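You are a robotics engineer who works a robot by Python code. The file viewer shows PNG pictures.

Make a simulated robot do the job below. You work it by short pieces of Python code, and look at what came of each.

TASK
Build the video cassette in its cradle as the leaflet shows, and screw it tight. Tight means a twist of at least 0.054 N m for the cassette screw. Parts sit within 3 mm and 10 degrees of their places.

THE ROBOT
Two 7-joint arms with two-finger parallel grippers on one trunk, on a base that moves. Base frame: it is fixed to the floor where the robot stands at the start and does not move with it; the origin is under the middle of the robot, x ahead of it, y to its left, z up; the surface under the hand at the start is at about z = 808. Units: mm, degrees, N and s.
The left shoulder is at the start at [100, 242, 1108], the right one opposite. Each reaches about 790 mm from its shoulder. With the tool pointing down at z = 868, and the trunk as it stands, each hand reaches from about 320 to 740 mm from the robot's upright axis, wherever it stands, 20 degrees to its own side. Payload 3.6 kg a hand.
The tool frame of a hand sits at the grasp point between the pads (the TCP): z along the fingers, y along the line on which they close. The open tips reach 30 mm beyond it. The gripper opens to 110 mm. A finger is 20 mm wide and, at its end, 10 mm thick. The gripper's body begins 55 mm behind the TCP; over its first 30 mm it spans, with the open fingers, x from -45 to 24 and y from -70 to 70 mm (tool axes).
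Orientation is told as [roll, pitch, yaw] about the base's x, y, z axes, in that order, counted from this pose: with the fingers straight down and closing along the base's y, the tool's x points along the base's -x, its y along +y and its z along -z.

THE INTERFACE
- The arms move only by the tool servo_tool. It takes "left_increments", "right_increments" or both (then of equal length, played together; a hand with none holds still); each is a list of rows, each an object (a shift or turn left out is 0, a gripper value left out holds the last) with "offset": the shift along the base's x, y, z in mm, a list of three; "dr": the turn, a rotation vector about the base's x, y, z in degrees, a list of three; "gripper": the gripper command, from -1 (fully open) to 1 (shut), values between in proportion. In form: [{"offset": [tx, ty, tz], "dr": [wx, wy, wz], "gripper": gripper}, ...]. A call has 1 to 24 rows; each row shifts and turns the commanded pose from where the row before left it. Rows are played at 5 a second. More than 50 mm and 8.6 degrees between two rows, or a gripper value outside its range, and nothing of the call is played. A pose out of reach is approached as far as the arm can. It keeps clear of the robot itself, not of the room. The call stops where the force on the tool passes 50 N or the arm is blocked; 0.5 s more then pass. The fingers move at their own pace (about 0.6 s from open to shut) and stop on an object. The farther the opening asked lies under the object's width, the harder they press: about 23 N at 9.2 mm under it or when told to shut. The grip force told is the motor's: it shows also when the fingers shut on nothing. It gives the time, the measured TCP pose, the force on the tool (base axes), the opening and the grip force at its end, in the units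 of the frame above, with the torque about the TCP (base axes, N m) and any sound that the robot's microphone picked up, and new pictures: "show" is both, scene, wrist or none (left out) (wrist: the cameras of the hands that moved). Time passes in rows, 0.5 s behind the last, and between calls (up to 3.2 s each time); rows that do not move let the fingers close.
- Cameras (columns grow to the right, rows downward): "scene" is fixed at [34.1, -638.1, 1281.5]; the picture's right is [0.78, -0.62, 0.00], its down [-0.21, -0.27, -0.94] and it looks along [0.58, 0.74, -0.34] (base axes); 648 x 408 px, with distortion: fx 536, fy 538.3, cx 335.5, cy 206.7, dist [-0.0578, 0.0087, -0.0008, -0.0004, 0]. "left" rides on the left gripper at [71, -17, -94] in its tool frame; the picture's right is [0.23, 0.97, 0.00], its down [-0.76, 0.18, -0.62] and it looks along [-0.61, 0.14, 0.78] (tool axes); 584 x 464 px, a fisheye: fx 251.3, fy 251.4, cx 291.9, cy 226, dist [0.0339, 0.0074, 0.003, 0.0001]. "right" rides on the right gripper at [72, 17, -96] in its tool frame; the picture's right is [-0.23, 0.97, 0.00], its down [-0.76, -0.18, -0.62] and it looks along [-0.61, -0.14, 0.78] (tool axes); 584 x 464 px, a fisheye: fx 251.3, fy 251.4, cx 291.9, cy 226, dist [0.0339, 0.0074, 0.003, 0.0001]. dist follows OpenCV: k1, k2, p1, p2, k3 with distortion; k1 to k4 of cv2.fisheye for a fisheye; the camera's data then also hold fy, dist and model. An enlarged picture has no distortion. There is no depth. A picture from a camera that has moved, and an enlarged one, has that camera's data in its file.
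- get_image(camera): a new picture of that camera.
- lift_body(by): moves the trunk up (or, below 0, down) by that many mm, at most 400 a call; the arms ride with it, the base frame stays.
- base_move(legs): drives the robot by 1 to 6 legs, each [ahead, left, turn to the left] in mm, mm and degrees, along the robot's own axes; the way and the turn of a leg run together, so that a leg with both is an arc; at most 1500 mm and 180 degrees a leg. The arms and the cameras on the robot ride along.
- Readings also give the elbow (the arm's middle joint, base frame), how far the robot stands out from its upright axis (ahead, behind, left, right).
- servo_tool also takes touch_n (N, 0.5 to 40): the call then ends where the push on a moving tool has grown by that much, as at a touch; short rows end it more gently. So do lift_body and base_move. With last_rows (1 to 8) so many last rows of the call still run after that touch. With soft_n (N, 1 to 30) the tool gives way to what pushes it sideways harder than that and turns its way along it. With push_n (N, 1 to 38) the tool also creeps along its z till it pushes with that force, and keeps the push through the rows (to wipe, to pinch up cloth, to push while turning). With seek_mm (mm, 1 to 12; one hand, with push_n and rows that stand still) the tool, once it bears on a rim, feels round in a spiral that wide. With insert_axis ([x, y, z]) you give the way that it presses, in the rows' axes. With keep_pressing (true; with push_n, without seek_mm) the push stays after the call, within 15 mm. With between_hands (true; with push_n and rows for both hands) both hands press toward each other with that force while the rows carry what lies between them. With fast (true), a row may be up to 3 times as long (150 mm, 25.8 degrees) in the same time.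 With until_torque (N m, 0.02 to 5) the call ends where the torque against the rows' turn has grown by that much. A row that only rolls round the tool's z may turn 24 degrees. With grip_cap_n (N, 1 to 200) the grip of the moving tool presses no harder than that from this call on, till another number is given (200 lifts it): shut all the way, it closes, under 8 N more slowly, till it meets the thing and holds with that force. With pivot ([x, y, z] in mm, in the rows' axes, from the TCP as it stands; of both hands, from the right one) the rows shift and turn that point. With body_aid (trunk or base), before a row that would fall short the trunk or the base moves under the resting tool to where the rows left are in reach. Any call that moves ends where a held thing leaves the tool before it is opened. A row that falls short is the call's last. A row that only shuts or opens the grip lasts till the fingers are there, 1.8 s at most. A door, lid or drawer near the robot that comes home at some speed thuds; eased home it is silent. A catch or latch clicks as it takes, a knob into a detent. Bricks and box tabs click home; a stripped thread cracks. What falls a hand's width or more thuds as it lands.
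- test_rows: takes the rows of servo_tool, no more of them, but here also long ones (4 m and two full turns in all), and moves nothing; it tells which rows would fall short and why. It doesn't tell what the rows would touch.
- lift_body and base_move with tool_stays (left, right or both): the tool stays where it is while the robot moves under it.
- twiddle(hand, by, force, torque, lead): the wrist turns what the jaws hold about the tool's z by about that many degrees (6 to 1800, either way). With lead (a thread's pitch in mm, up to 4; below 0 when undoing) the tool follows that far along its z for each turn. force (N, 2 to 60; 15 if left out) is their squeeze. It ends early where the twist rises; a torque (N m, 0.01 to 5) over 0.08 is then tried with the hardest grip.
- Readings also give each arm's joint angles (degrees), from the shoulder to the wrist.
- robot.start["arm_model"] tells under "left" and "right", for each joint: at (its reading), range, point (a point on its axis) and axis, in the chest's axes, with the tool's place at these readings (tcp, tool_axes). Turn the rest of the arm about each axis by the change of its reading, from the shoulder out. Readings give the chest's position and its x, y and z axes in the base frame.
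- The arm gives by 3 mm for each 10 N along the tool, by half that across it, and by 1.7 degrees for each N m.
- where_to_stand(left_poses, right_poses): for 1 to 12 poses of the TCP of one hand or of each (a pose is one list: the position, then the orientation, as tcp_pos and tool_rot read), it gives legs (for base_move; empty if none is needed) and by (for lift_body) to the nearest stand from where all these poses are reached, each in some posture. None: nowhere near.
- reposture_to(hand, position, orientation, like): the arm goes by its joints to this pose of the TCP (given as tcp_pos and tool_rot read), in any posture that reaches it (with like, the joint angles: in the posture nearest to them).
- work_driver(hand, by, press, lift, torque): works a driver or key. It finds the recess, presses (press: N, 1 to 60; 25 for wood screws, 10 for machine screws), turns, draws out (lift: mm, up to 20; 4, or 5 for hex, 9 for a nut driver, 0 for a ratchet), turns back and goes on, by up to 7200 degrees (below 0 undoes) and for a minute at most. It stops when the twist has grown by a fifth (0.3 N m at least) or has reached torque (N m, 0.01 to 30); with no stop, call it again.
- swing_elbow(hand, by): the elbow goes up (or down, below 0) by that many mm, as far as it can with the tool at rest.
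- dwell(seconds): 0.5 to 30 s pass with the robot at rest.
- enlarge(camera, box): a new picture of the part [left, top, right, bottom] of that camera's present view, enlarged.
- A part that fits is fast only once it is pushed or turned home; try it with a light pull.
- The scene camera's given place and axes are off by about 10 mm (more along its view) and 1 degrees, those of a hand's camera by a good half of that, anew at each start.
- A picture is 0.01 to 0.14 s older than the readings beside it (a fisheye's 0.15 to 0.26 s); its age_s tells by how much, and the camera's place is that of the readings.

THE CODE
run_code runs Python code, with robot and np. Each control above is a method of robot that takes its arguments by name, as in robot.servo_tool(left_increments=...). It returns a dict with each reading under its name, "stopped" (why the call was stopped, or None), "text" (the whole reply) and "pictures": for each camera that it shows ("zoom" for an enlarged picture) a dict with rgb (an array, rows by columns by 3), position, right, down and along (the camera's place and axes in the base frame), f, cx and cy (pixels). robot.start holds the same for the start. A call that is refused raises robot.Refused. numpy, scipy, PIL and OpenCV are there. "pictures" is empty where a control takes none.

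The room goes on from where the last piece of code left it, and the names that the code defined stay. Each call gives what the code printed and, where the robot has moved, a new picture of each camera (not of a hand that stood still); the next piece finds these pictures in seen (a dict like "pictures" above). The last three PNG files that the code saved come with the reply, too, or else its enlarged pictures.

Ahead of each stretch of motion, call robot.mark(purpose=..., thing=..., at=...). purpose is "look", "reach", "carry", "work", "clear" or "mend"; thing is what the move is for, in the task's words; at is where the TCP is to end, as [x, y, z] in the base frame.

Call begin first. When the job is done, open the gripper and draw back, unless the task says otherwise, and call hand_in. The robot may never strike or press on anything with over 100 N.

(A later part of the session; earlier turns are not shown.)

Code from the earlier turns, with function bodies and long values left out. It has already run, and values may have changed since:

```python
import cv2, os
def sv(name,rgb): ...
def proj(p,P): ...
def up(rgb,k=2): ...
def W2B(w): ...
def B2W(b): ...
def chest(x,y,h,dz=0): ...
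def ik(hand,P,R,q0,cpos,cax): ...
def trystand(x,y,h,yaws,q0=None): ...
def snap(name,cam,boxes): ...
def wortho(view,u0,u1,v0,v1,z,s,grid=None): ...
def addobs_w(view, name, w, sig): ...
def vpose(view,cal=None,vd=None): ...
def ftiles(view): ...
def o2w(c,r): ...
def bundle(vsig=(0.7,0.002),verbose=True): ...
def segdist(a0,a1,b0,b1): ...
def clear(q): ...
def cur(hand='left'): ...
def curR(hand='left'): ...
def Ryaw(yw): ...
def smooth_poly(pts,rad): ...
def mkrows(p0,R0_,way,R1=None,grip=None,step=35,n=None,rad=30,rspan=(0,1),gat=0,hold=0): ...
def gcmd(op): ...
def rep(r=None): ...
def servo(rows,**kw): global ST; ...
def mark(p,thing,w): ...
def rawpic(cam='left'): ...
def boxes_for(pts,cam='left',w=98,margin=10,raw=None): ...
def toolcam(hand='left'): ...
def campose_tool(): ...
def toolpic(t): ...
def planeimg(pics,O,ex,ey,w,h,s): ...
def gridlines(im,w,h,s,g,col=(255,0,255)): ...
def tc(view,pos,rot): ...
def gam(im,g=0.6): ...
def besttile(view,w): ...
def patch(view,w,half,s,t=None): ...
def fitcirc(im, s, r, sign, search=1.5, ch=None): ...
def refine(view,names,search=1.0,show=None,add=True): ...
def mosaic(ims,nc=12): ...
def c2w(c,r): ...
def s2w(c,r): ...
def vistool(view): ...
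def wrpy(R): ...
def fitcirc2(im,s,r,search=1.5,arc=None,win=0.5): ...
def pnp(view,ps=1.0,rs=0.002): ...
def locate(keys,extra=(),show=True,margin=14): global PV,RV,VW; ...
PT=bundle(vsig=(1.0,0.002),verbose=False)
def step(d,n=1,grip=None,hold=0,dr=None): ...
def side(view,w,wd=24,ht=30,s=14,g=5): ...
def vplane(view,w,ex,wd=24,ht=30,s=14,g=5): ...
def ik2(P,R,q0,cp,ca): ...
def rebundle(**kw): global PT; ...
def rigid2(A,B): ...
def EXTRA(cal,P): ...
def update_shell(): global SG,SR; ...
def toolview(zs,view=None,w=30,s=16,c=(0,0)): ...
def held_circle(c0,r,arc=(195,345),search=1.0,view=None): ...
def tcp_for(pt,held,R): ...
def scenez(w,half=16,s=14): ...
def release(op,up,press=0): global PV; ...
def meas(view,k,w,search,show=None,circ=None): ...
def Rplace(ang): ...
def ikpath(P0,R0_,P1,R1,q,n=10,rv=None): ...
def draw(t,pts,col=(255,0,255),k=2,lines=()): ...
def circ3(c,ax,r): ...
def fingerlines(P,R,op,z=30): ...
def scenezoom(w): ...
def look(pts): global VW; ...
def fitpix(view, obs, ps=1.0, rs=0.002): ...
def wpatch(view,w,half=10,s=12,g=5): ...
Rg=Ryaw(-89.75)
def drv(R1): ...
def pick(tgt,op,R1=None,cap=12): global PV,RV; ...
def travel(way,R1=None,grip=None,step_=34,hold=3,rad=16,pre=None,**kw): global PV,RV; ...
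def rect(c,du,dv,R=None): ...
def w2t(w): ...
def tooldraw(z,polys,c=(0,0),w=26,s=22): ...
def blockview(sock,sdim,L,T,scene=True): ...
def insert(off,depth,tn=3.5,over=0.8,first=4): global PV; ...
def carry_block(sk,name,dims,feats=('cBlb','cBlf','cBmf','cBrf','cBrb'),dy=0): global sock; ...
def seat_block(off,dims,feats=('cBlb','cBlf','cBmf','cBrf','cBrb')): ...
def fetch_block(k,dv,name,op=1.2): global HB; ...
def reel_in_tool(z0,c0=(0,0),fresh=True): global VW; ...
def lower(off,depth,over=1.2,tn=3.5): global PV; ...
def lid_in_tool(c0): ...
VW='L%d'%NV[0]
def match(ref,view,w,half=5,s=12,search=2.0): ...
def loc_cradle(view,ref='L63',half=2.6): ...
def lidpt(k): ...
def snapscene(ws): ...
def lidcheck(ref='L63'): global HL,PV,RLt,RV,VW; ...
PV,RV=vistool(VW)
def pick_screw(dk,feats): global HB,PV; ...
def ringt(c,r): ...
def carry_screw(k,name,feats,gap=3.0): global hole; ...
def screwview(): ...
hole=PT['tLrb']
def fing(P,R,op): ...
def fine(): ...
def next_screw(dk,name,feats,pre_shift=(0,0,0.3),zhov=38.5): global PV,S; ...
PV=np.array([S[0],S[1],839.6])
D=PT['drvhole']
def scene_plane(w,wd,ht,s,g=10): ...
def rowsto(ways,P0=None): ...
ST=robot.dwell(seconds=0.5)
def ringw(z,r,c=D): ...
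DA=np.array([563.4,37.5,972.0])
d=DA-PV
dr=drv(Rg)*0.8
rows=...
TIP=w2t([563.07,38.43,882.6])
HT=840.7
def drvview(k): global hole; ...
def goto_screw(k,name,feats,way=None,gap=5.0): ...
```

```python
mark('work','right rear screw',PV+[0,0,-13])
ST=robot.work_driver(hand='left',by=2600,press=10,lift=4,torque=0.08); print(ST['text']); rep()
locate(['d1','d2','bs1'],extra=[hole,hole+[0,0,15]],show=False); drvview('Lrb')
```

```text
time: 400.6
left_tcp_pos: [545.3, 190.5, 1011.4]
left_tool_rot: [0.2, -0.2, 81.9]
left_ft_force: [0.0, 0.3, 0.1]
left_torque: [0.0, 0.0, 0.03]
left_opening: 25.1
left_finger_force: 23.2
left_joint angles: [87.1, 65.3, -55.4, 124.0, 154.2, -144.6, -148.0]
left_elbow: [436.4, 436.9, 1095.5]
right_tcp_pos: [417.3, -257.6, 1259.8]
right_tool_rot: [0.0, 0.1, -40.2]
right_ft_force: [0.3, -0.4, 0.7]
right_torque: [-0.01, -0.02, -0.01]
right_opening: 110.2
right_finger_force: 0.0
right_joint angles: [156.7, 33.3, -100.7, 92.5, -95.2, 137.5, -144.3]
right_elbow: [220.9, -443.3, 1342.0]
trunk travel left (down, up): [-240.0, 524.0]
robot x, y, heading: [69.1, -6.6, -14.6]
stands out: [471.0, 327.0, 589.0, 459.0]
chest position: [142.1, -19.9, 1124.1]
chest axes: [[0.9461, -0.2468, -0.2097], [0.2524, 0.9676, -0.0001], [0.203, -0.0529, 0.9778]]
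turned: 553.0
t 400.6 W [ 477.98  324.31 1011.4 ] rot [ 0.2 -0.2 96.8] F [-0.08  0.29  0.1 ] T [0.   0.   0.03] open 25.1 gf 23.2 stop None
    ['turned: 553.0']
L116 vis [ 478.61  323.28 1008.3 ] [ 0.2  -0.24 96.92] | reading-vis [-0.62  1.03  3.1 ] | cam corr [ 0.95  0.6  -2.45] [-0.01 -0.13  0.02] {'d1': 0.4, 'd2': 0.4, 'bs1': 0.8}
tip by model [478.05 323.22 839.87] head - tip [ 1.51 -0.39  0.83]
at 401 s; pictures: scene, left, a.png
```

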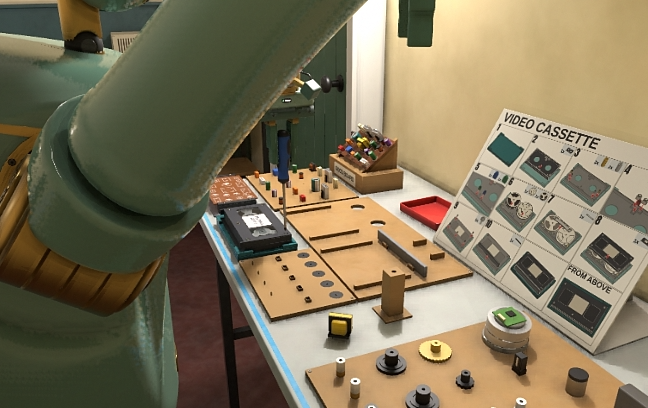

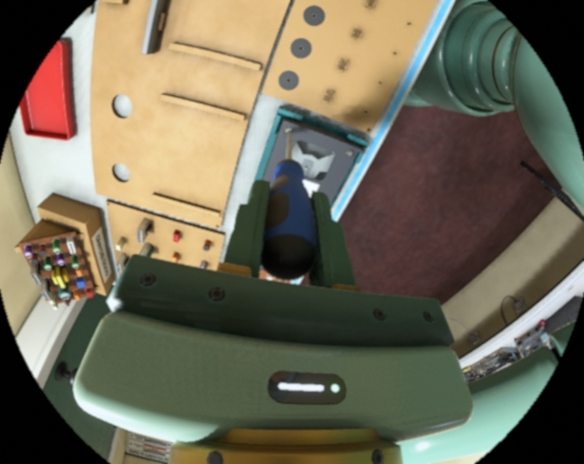

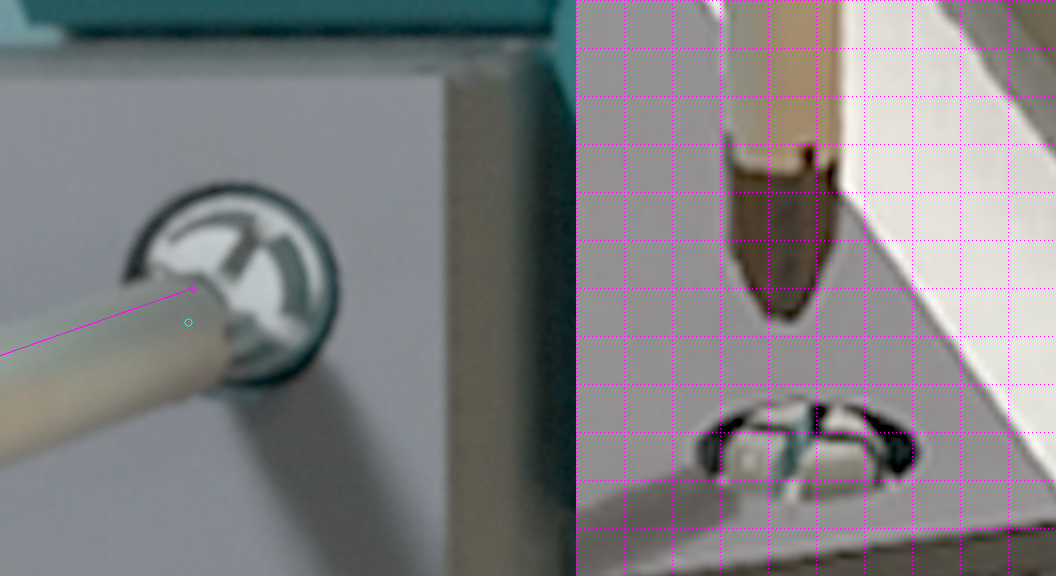

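```python
def drive(k,feats,by=2000,tq=0.08):
    global ST
    ST=robot.work_driver(hand='left',by=by,press=10,lift=4,torque=tq); rep()
    print([l for l in ST['text'].split('\n')[22:]])
    locate(feats,extra=[hole,hole+[0,0,15]],show=False); drvview(k)
drive('Lrb',['d1','d2','bs1'])
```

```text
t 459.3 W [ 478.62  323.86 1015.4 ] rot [-0.1 -0.5 90.1] F [-0.03  0.51 -0.3 ] T [-0.01 -0.01  0.  ] open 25.1 gf 22.5 stop None
    ['turned: 1128.0']
['turned: 1128.0']
L117 vis [ 478.55  325.18 1013.34] [-0.22 -0.44 90.11] | reading-vis [ 0.07 -1.32  2.06] | cam corr [ 0.88  1.16 -0.16] [ 0.05 -0.09  0.01] {'d1': 0.4, 'd2': 0.1, 'bs1': 0.2}
tip by model [479.22 325.76 844.91] head - tip [ 0.34 -2.94 -4.21]
at 459 s; pictures: scene, left, a.png
```

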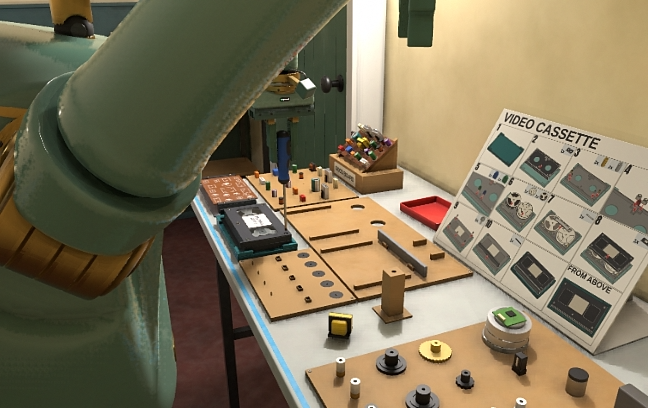

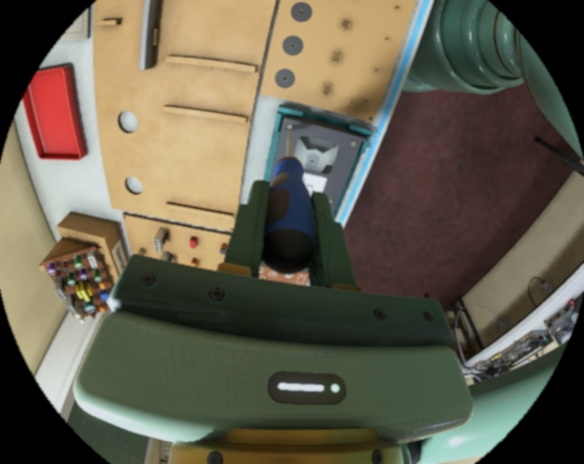

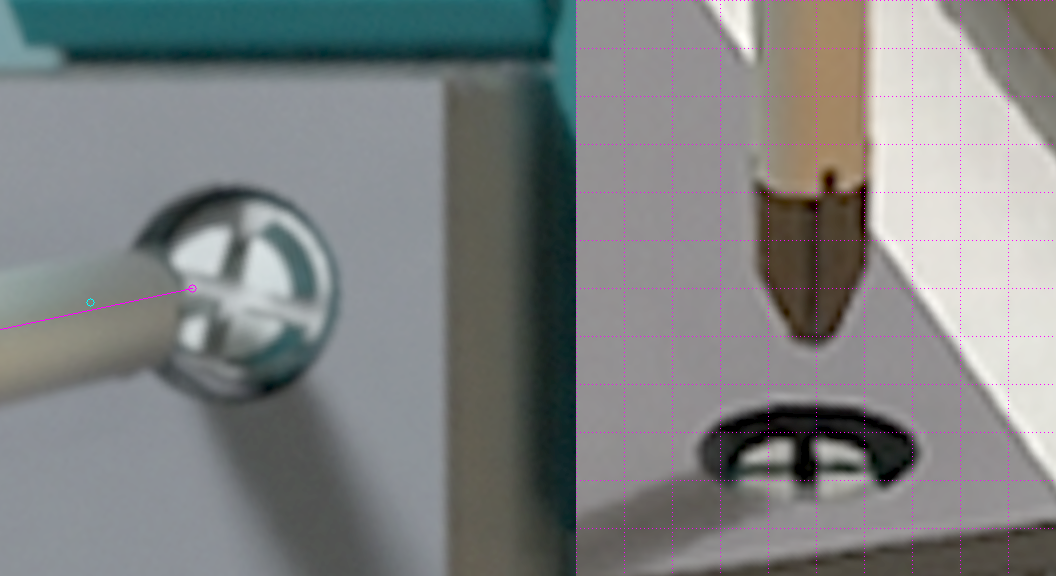

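```python
print(ST['text'])
print({k:v for k,v in ST.items() if k not in('text','pictures')}.keys())
# side views of the driver in the hand
tcp=PV.copy()
a=scene_plane([hole[0],hole[1],985],80,110,7)
sv('b.png',a)
t=scenezoom(hole); u,v=proj(t,W2B(hole)); u=int(u); v=int(v)
sv('c.png',up(gam(t['rgb'][v-110:v+130,u-260:u+100],0.6),3))
```

```text
time: 459.3
left_tcp_pos: [545.8, 189.9, 1015.4]
left_tool_rot: [-0.1, -0.5, 75.2]
left_ft_force: [0.1, 0.5, -0.3]
left_torque: [-0.01, -0.01, 0.0]
left_opening: 25.1
left_finger_force: 22.5
left_joint angles: [81.6, 64.4, -52.6, 123.6, 151.0, -144.7, -155.8]
left_elbow: [433.1, 433.5, 1101.7]
right_tcp_pos: [417.6, -257.7, 1259.6]
right_tool_rot: [0.0, 0.1, -40.2]
right_ft_force: [-0.7, 0.2, 0.1]
right_torque: [0.0, -0.01, 0.02]
right_opening: 110.2
right_finger_force: 0.2
right_joint angles: [153.7, 34.2, -100.3, 94.6, -95.0, 134.8, -141.6]
right_elbow: [219.6, -446.2, 1349.8]
trunk travel left (down, up): [-252.0, 511.0]
robot x, y, heading: [69.1, -6.6, -14.6]
stands out: [469.0, 327.0, 587.0, 463.0]
chest position: [136.9, -18.6, 1139.5]
chest axes: [[0.9492, -0.2476, -0.1942], [0.2524, 0.9676, 0.0], [0.1879, -0.049, 0.981]]
turned: 1128.0
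dict_keys(['stopped', 'time', 'left_tcp_pos', 'left_tool_rot', 'left_ft_force', 'left_torque', 'left_opening', 'left_finger_force', 'left_joint angles', 'left_elbow', 'right_tcp_pos', 'right_tool_rot', 'right_ft_force', 'right_torque', 'right_opening', 'right_finger_force', 'right_joint angles', 'right_elbow', 'trunk travel left (down, up)', 'robot x, y, heading', 'stands out', 'chest position', 'chest axes', 'turned'])
at 459 s; pictures: b.png, c.png
```

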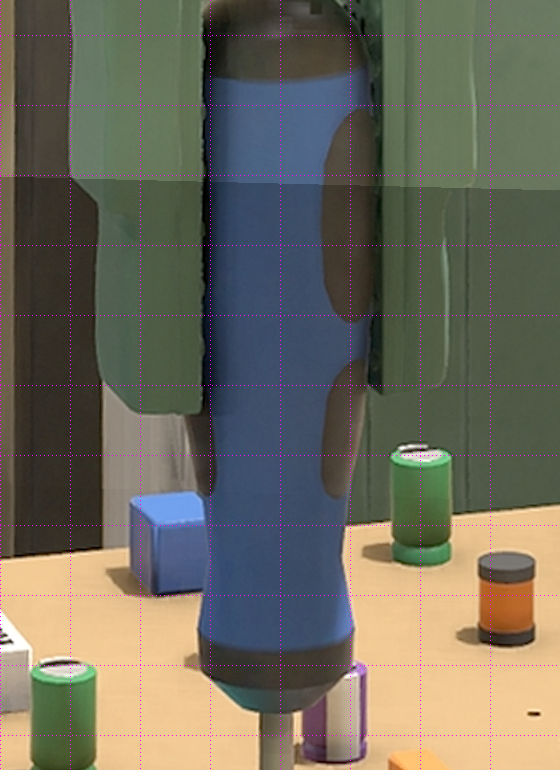

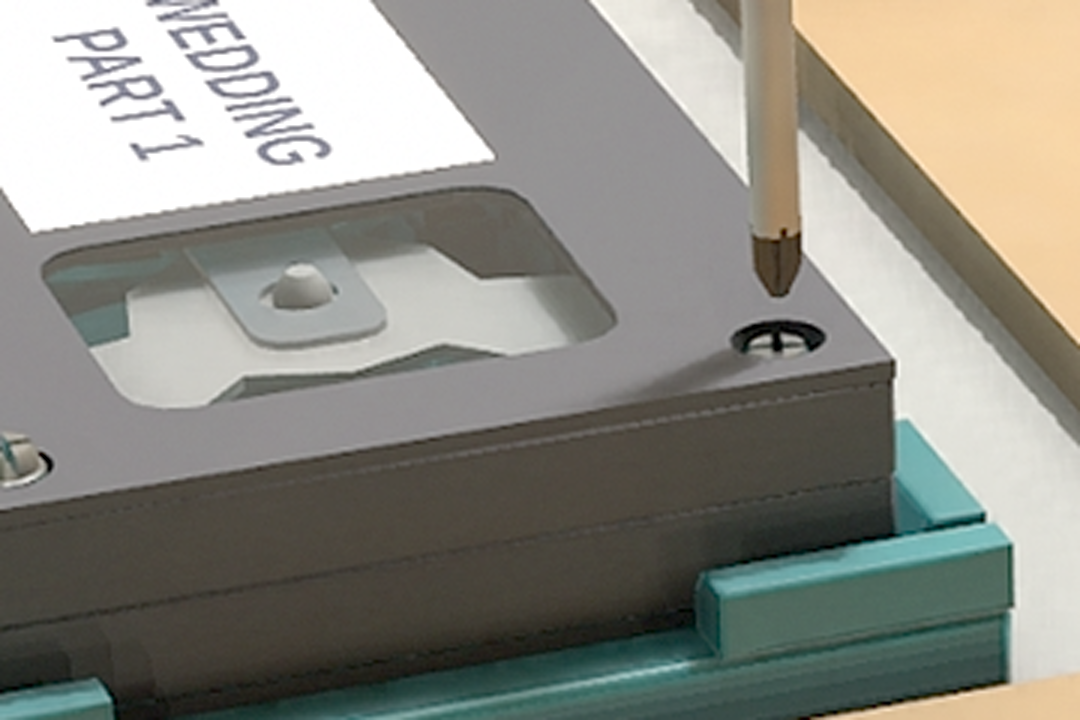

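```python
TIP=np.array([0.3,0.0,171.3])
drive('Lrb',['d1','d2','bs1'],by=900)
print(ST['text'])
```

```text
t 506.4 W [ 480.22  325.63 1013.4 ] rot [  0.2  -0.8 106.1] F [ 0.61  0.06 -0.8 ] T [-0.01  0.02  0.02] open 25.1 gf 22.9 stop None
    ['turned: 727.0']
['turned: 727.0']
L118 vis [ 481.28  325.54 1013.04] [  0.09  -0.67 106.25] | reading-vis [-1.06  0.09  0.36] | cam corr [ 0.4   1.   -0.34] [ 0.05 -0.06  0.05] {'d1': 0.3, 'd2': 0.2, 'bs1': 0.4}
tip by model [480.54 327.09 841.75] head - tip [-0.98 -4.27 -1.05]
time: 506.4
left_tcp_pos: [547.8, 191.2, 1013.4]
left_tool_rot: [0.2, -0.8, 91.2]
left_ft_force: [0.6, -0.1, -0.8]
left_torque: [0.0, 0.02, 0.02]
left_opening: 25.1
left_finger_force: 22.9
left_joint angles: [86.5, 65.4, -58.7, 122.8, 148.7, -140.3, -143.6]
left_elbow: [432.7, 436.6, 1111.2]
right_tcp_pos: [417.6, -257.6, 1259.6]
right_tool_rot: [0.0, 0.1, -40.2]
right_ft_force: [-0.5, 0.4, 0.3]
right_torque: [-0.01, 0.0, -0.01]
right_opening: 110.2
right_finger_force: 0.0
right_joint angles: [153.7, 34.2, -100.2, 94.6, -95.0, 134.8, -141.6]
right_elbow: [219.6, -446.2, 1349.8]
trunk travel left (down, up): [-252.0, 511.0]
robot x, y, heading: [69.1, -6.6, -14.6]
stands out: [476.0, 327.0, 588.0, 463.0]
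chest position: [137.0, -18.4, 1139.5]
chest axes: [[0.9492, -0.2476, -0.1942], [0.2524, 0.9676, -0.0002], [0.1879, -0.0489, 0.981]]
turned: 727.0
at 506 s; pictures: scene, left, a.png
```

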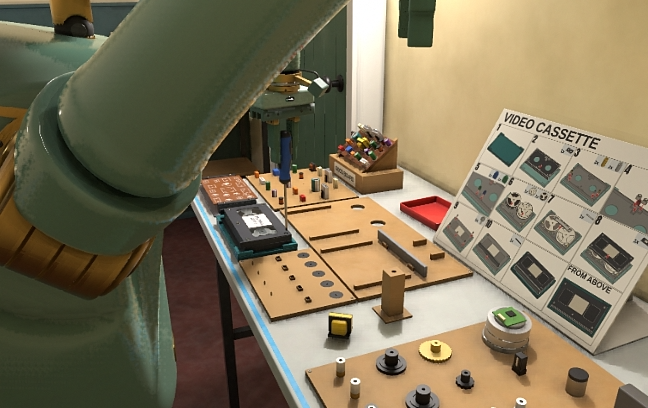

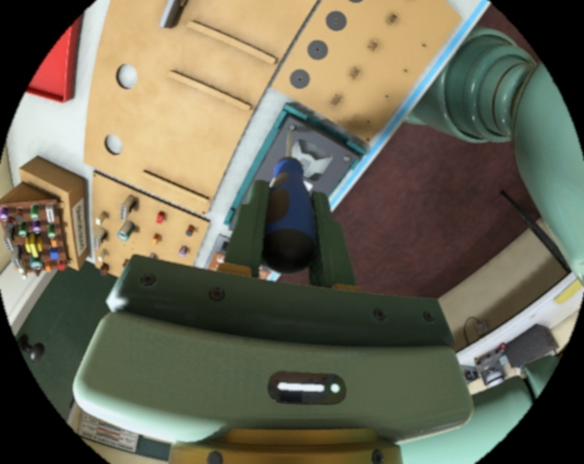

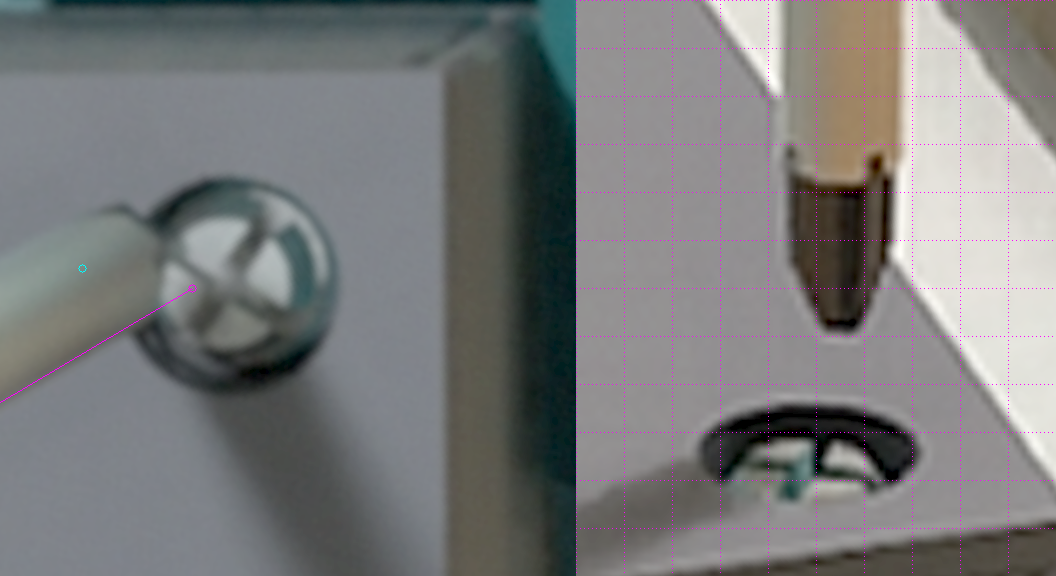

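```python
TIP=w2t([481.5,324.7+0.5,841.5]); print(TIP)
HT=837.0
mark('work','right rear screw',PV+[-2,-1.9,-7])
servo(step([-1.8,-1.7,-1.5],1)+step([0,0,-1.7],1,hold=4))
locate(['d1','d2','bs1'],extra=[hole,hole+[0,0,15]],show=False); drvview('Lrb')
```

```text
[  2.39  -0.4  171.52]
t 507.7 W [ 479.01  322.   1009.2 ] rot [  0.2  -0.8 106.1] F [ 0.05 -0.19 -1.7 ] T [-0.    0.01  0.04] open 25.1 gf 22.8 stop None
    ["left joints allow a turn about the tool's z of: [40.0, -340.0]"]
L119 vis [ 479.78  323.44 1010.03] [  0.18  -0.66 106.26] | reading-vis [-0.77 -1.44 -0.83] | cam corr [0.76 1.06 0.34] [ 0.06 -0.06  0.03] {'d1': 0.5, 'd2': 0.1, 'bs1': 0.3}
tip by model [479.75 323.01 838.5 ] head - tip [-0.19 -0.18 -1.5 ]
at 508 s; pictures: scene, a.png
```

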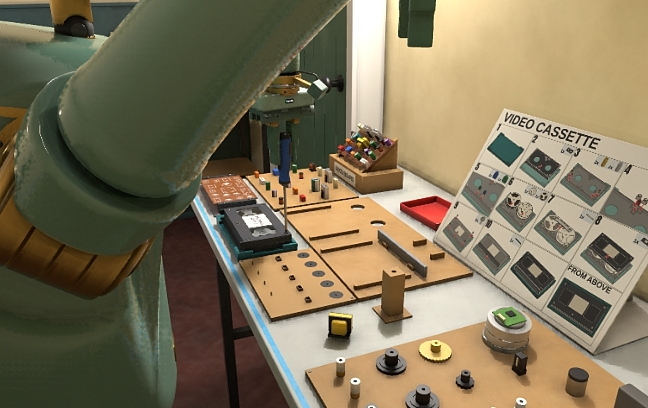

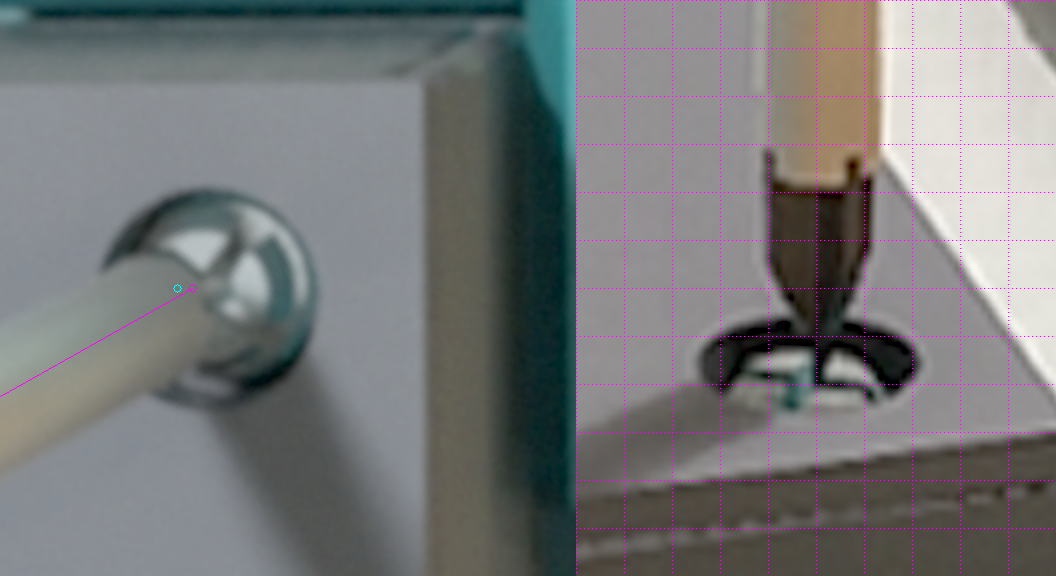

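```python
servo(step([-0.25,0.45,-1.0],1,hold=1))
servo(step([0,0,0],6),push_n=6,keep_pressing=True)
locate(['d1','d2','bs1'],extra=[hole,hole+[0,0,15]],show=False); drvview('Lrb')
```

```text
t 508.2 W [ 479.02  322.72 1010.  ] rot [  0.2  -0.8 106.1] F [-0.5  -0.44 -1.  ] T [ 0.03  0.04 -0.03] open 25.1 gf 23.3 stop None
    ["left joints allow a turn about the tool's z of: [50.0, -340.0]"]
t 509.6 W [ 477.96  324.41 1008.4 ] rot [  0.3  -0.7 106. ] F [-0.15  0.58  3.7 ] T [0.   0.11 0.02] open 25.1 gf 22.9 stop None
    ["left joints allow a turn about the tool's z of: [40.0, -340.0]"]
L120 vis [ 479.7   324.67 1007.32] [  0.38  -0.61 106.26] | reading-vis [-1.74 -0.26  1.08] | cam corr [1.66 0.59 0.04] [ 0.01 -0.11 -0.03] {'d1': 0.6, 'd2': 0.4, 'bs1': 0.1}
tip by model [479.13 323.91 835.78] head - tip [ 0.42 -1.09  1.22]
at 510 s; pictures: scene, a.png
```

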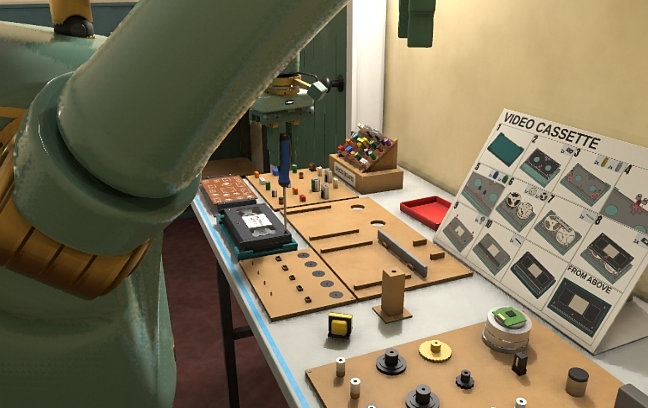

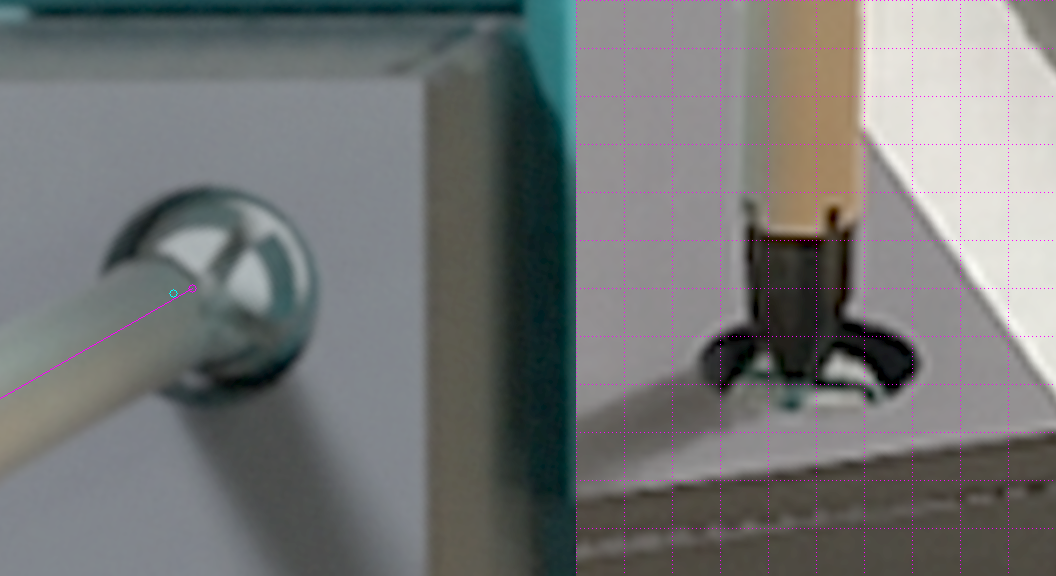

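```python
def turn(deg,n,push=10,shift=(0,0),until=None,hold=2):
    rows=[{'offset':[float(a) for a in W2B([shift[0],shift[1],0])/n],'dr':[0,0,-deg/n]} for _ in range(n)]+step([0,0,0],hold) 
    kw=dict(push_n=push,keep_pressing=True,pivot=[float(a) for a in RV@TIP])
    if until: kw['until_torque']=until
    servo(rows,**kw)
def tz(n=8):
    global ST
    T=[];F=[]
    for i in range(n):
        p=robot.get_image(camera='left')
        if 'left_torque' in p: T.append(p['left_torque']); F.append(p['left_ft_force'])
    return np.array(T),np.array(F)
turn(60,10,push=8,shift=(0.3,-0.5))
print(tz(4))
locate(['d1','d2','bs1'],extra=[hole,hole+[0,0,15]],show=False); drvview('Lrb')
```

```text
t 511.9 W [ 478.56  322.91 1008.1 ] rot [ 0.3 -0.7 56.3] F [0.19 0.46 6.2 ] T [0.14 0.08 0.01] open 25.1 gf 23.3 stop None
    ['left hand out of reach, approached as far as the arm can: row 9 (row 9: joint 5, 6, 7 at its end (1 is at the shoulder); short by 0.0 mm and 4.0 degrees)', "left joints allow a turn about the tool's z of: [0.0, -360.0]"]
(array([], dtype=float64), array([], dtype=float64))
L121 vis [ 479.62  322.93 1007.72] [ 0.28 -0.78 56.4 ] | reading-vis [-1.06 -0.02  0.38] | cam corr [ 1.71  0.02 -0.05] [-0.03 -0.11  0.06] {'d1': 0.3, 'd2': 0.1, 'bs1': 0.4}
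tip by model [479.23 323.12 836.18] head - tip [ 0.32 -0.3   0.82]
at 512 s; pictures: scene, left, a.png
```

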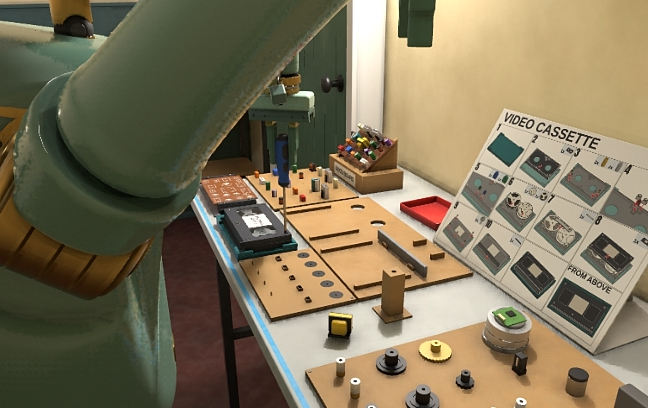

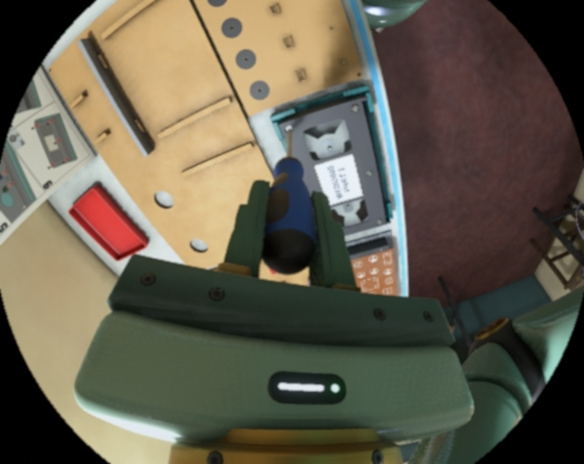

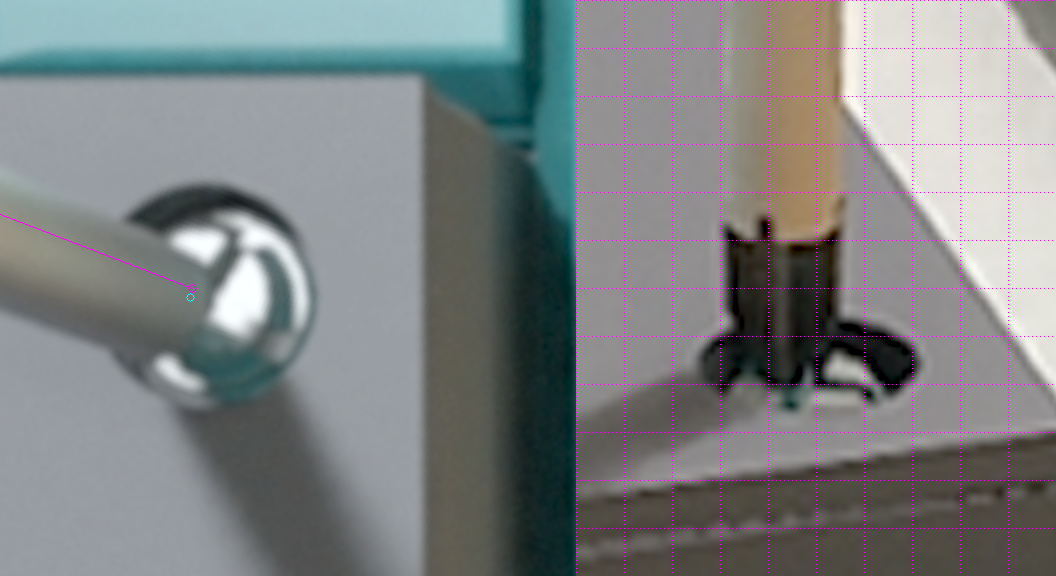

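```python
mark('mend','right rear screw',PV+[0.9,0,0])
servo(step([0.4,0,2.6],1))
n=16; w=np.sin(np.linspace(0,np.pi,n+2)[1:-1])**0.6; w/=w.sum(); ang=273.7
rows=[{'offset':[0,0,0],'dr':[0,0,float(ang*a)]} for a in w]+step([0,0,0],4)
print(max(w)*ang, robot.test_rows(left_increments=rows)['text'])
servo(rows,fast=True,pivot=[float(a) for a in RV@TIP])
locate(['tLrf','tLmf','tLlb','tLlf','d1','d2','bs1','bs3'][4:],extra=[hole,hole+[0,0,15]],show=False); drvview('Lrb')
```

```text
t 512.4 W [ 480.09  322.59 1008.1 ] rot [ 0.1 -0.5 56.3] F [ 0.58  0.15 -1.7 ] T [ 0.    0.   -0.02] open 25.1 gf 23.0 stop None
    ["left joints allow a turn about the tool's z of: [0.0, -360.0]"]
22.16754444474883 every row is in reach
t 516.5 W [ 479.45  321.49 1008.7 ] rot [  0.1  -0.5 -30.1] F [ 0.98 -0.57 -0.3 ] T [-0.01  0.05  0.  ] open 25.1 gf 23.0 stop None
    ["left joints allow a turn about the tool's z of: [270.0, -130.0]"]
L122 vis [ 479.17  322.48 1008.72] [  0.23  -0.68 -30.03] | reading-vis [ 0.28 -0.99 -0.02] | cam corr [-0.53 -0.49  0.7 ] [-0.01  0.02 -0.04] {'d1': 0.2, 'd2': 0.1, 'bs3': 0.2}
tip by model [479.02 322.9  837.19] head - tip [ 0.54 -0.07 -0.19]
at 517 s; pictures: scene, left, a.png
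```

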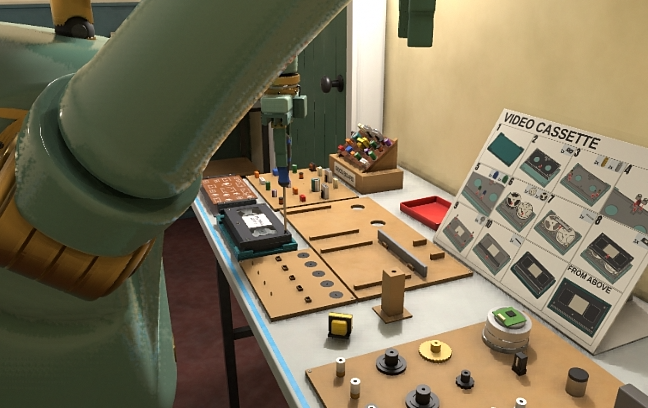

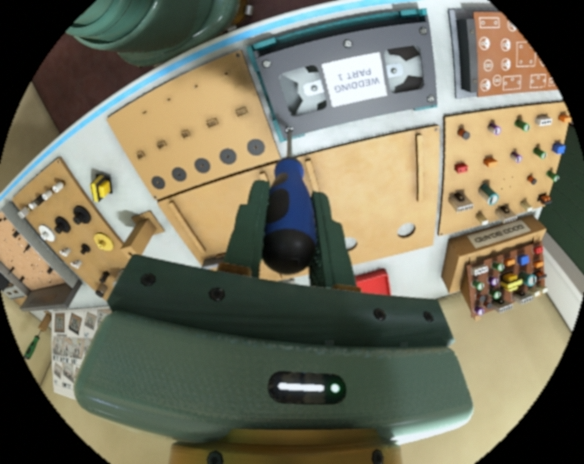

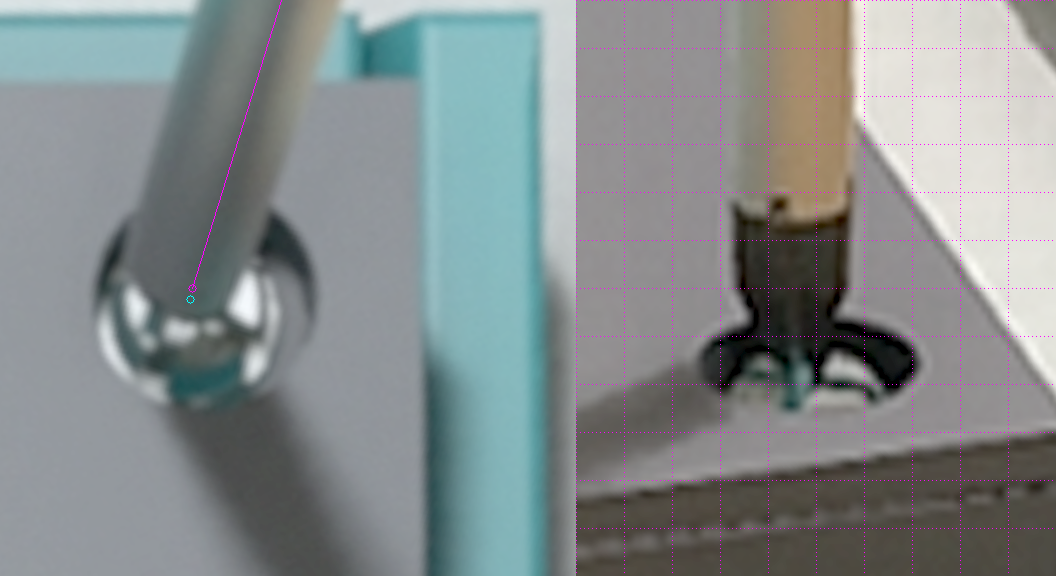

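```python
servo(step([0.25,-0.7,0.0],1,hold=3))
locate(['d1','d2','bs3'],extra=[hole,hole+[0,0,15]],show=False); drvview('Lrb')
```

```text
t 517.4 W [ 479.55  321.93 1007.3 ] rot [  0.2  -0.4 -30.1] F [1.06 0.28 1.1 ] T [ 0.08  0.01 -0.01] open 25.1 gf 22.7 stop None
    ["left joints allow a turn about the tool's z of: [270.0, -130.0]"]
L123 vis [ 479.14  321.93 1008.35] [  0.26  -0.66 -30.11] | reading-vis [ 0.4  -0.   -1.05] | cam corr [ 0.24 -0.36  0.24] [-0.01 -0.03 -0.08] {'d1': 0.1, 'd2': 0.0, 'bs3': 0.3}
tip by model [478.98 322.45 836.82] head - tip [0.58 0.37 0.18]
at 517 s; pictures: scene, a.png
```

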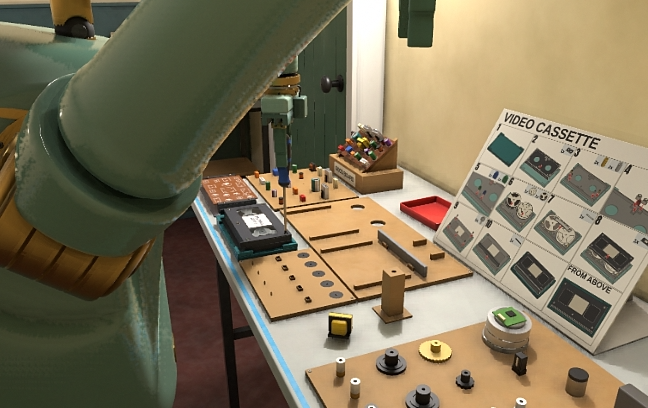

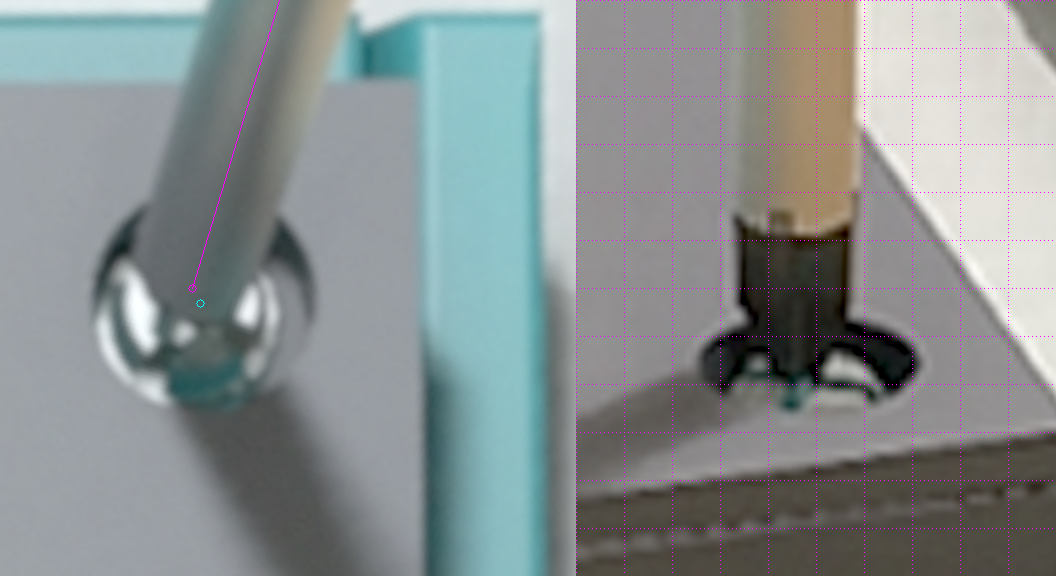

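```python
servo(step([0.35,-0.45,0.7],1,hold=2))
locate(['d1','d2','bs3'],extra=[hole,hole+[0,0,15]],show=False); drvview('Lrb')
```

```text
t 518.1 W [ 480.6   321.07 1009.6 ] rot [  0.1  -0.5 -30.1] F [ 0.1  -0.39 -0.8 ] T [-0.   -0.03  0.01] open 25.1 gf 22.9 stop None
    ["left joints allow a turn about the tool's z of: [270.0, -130.0]"]
L124 vis [ 479.41  321.03 1008.4 ] [  0.23  -0.68 -30.09] | reading-vis [1.19 0.04 1.2 ] | cam corr [ 0.36 -0.77  0.97] [-0.07 -0.03 -0.01] {'d1': 0.1, 'd2': 0.3, 'bs3': 0.1}
tip by model [479.24 321.47 836.86] head - tip [0.32 1.35 0.14]
at 518 s; pictures: scene, a.png
```

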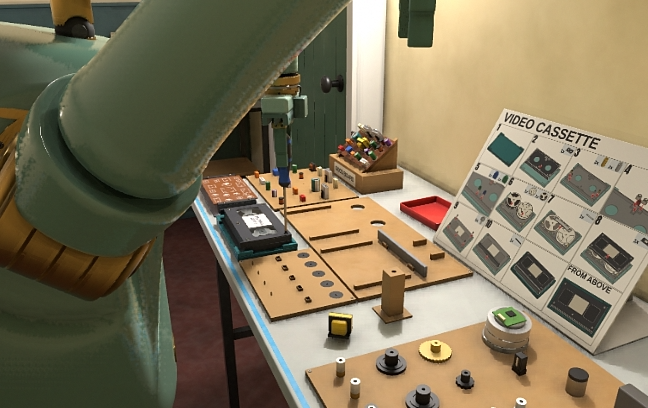

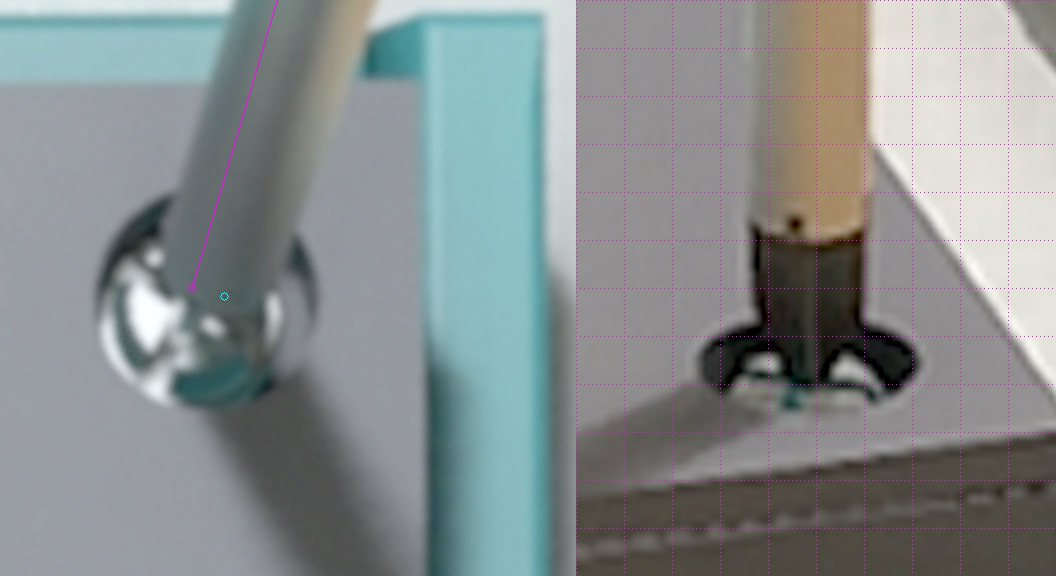

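```python
mark('work','right rear screw',PV+[0,0,-2.5])
servo(step([0,0.15,0],1,hold=6),push_n=8,keep_pressing=True)
locate(['d1','d2','bs3'],extra=[hole,hole+[0,0,15]],show=False); drvview('Lrb')
```

```text
t 519.7 W [ 480.23  321.29 1009.3 ] rot [  0.3  -0.7 -30.2] F [0.77 0.62 6.  ] T [ 0.02 -0.   -0.02] open 25.1 gf 23.1 stop None
    ["left joints allow a turn about the tool's z of: [270.0, -130.0]"]
L125 vis [ 479.16  321.11 1008.28] [  0.25  -0.78 -30.11] | reading-vis [1.07 0.18 1.02] | cam corr [-0.42 -0.7   0.52] [-0.02  0.02 -0.08] {'d1': 0.2, 'd2': 0.1, 'bs3': 0.2}
tip by model [479.3  321.42 836.74] head - tip [0.26 1.4  0.26]
at 520 s; pictures: scene, a.png
```

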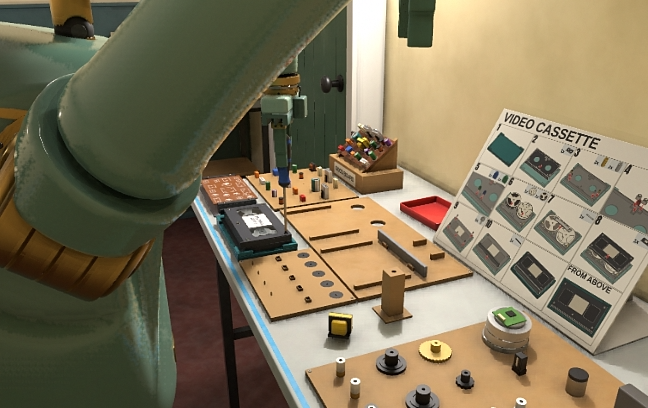

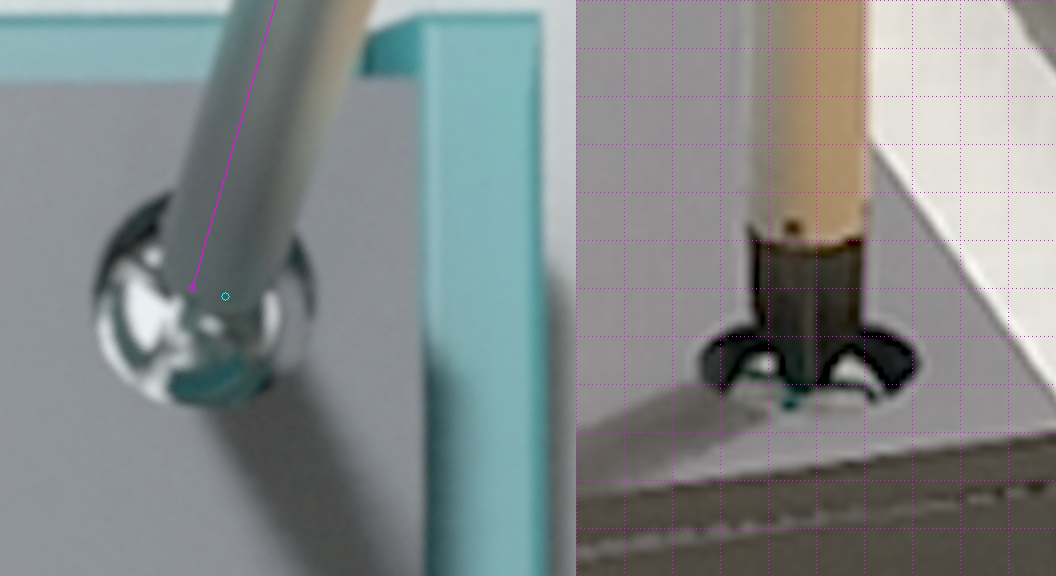

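```python
turn(45,9,push=8,shift=(0.0,0.6),until=0.06,hold=3)
print(ST['text'][:420])
locate(['d1','d2','bs3'],extra=[hole,hole+[0,0,15]],show=False); drvview('Lrb')
```

```text
t 523.9 W [ 477.82  322.2  1007.9 ] rot [  0.3  -0.7 -75.1] F [ 0.39 -0.31  8.1 ] T [-0.04 -0.03 -0.01] open 25.1 gf 22.7 stop None
    ["left joints allow a turn about the tool's z of: [220.0, -160.0]"]
time: 523.9
left_tcp_pos: [544.6, 188.5, 1007.9]
left_tool_rot: [0.3, -0.7, -90.0]
left_ft_force: [0.3, -0.4, 8.1]
left_mean force: [-0.36, -0.41, 7.21]
left_still pressing with: 8
left_torque: [-0.05, -0.02, -0.01]
left_opening: 25.1
left_finger_force: 22.7
left_joint angles: [108.8, 69.1, -85.8, 123.8, 139.5, -119.9, 20.8]
left_elbow: [418.9, 447.7, 1155.2]
right_tcp_pos: [415.2, -257.5, 1259.4]
right_tool_rot: [0.
L126 vis [ 479.09  321.81 1007.48] [  0.23  -0.57 -75.09] | reading-vis [-1.27  0.38  0.42] | cam corr [ 0.34 -0.29 -0.01] [-0.03 -0.02 -0.01] {'bs3': 0.1}
tip by model [479.18 322.55 835.94] head - tip [0.38 0.28 1.06]
at 524 s; pictures: scene, left, a.png
```

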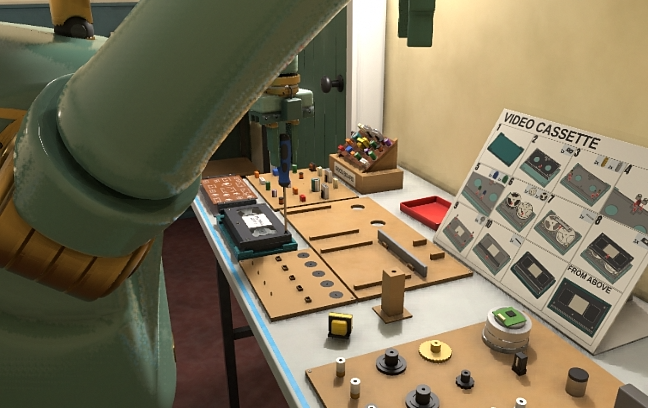

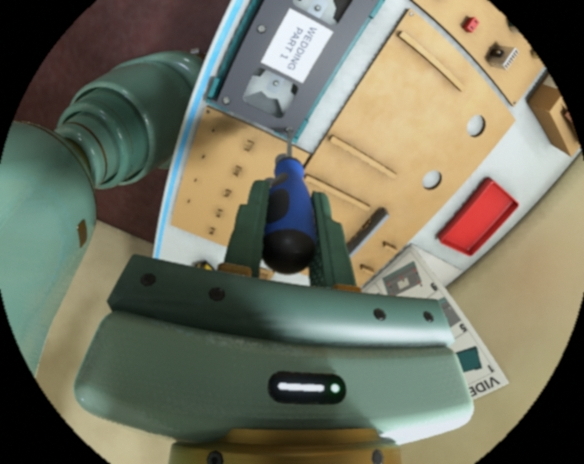

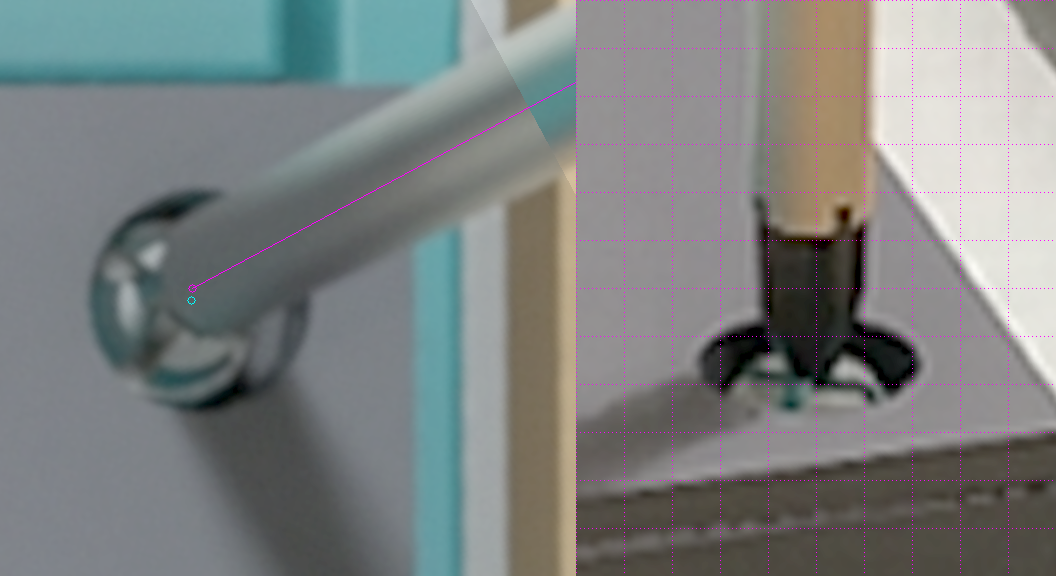

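```python
rows=[]
for i in range(9):
    s_=W2B([-0.5/4,-0.55/4,0]) if i<4 else np.zeros(3)
    rows.append({'offset':[float(a) for a in s_],'dr':[0,0,-5.0]})
rows+=step([0,0,0],3)
servo(rows,push_n=3,keep_pressing=True,pivot=[float(a) for a in RV@TIP])
locate(['d1','d2','bs3','bs1'],extra=[hole,hole+[0,0,15]],show=False); drvview('Lrb')
```

```text
t 526.5 W [ 477.57  322.34 1008.3 ] rot [   0.2   -0.9 -120. ] F [0.17 0.15 4.  ] T [-0.02  0.03  0.02] open 25.1 gf 23.1 stop None
    ["left joints allow a turn about the tool's z of: [180.0, -220.0]"]
L127 vis [ 478.09  322.62 1007.84] [   0.11   -0.74 -119.96] | reading-vis [-0.52 -0.28  0.46] | cam corr [-0.25  0.99 -1.09] [0.12 0.02 0.07] {'d1': 0.7, 'd2': 0.3, 'bs1': 0.7}
tip by model [478.13 322.81 836.31] head - tip [1.43 0.01 0.69]
at 527 s; pictures: scene, left, a.png
```

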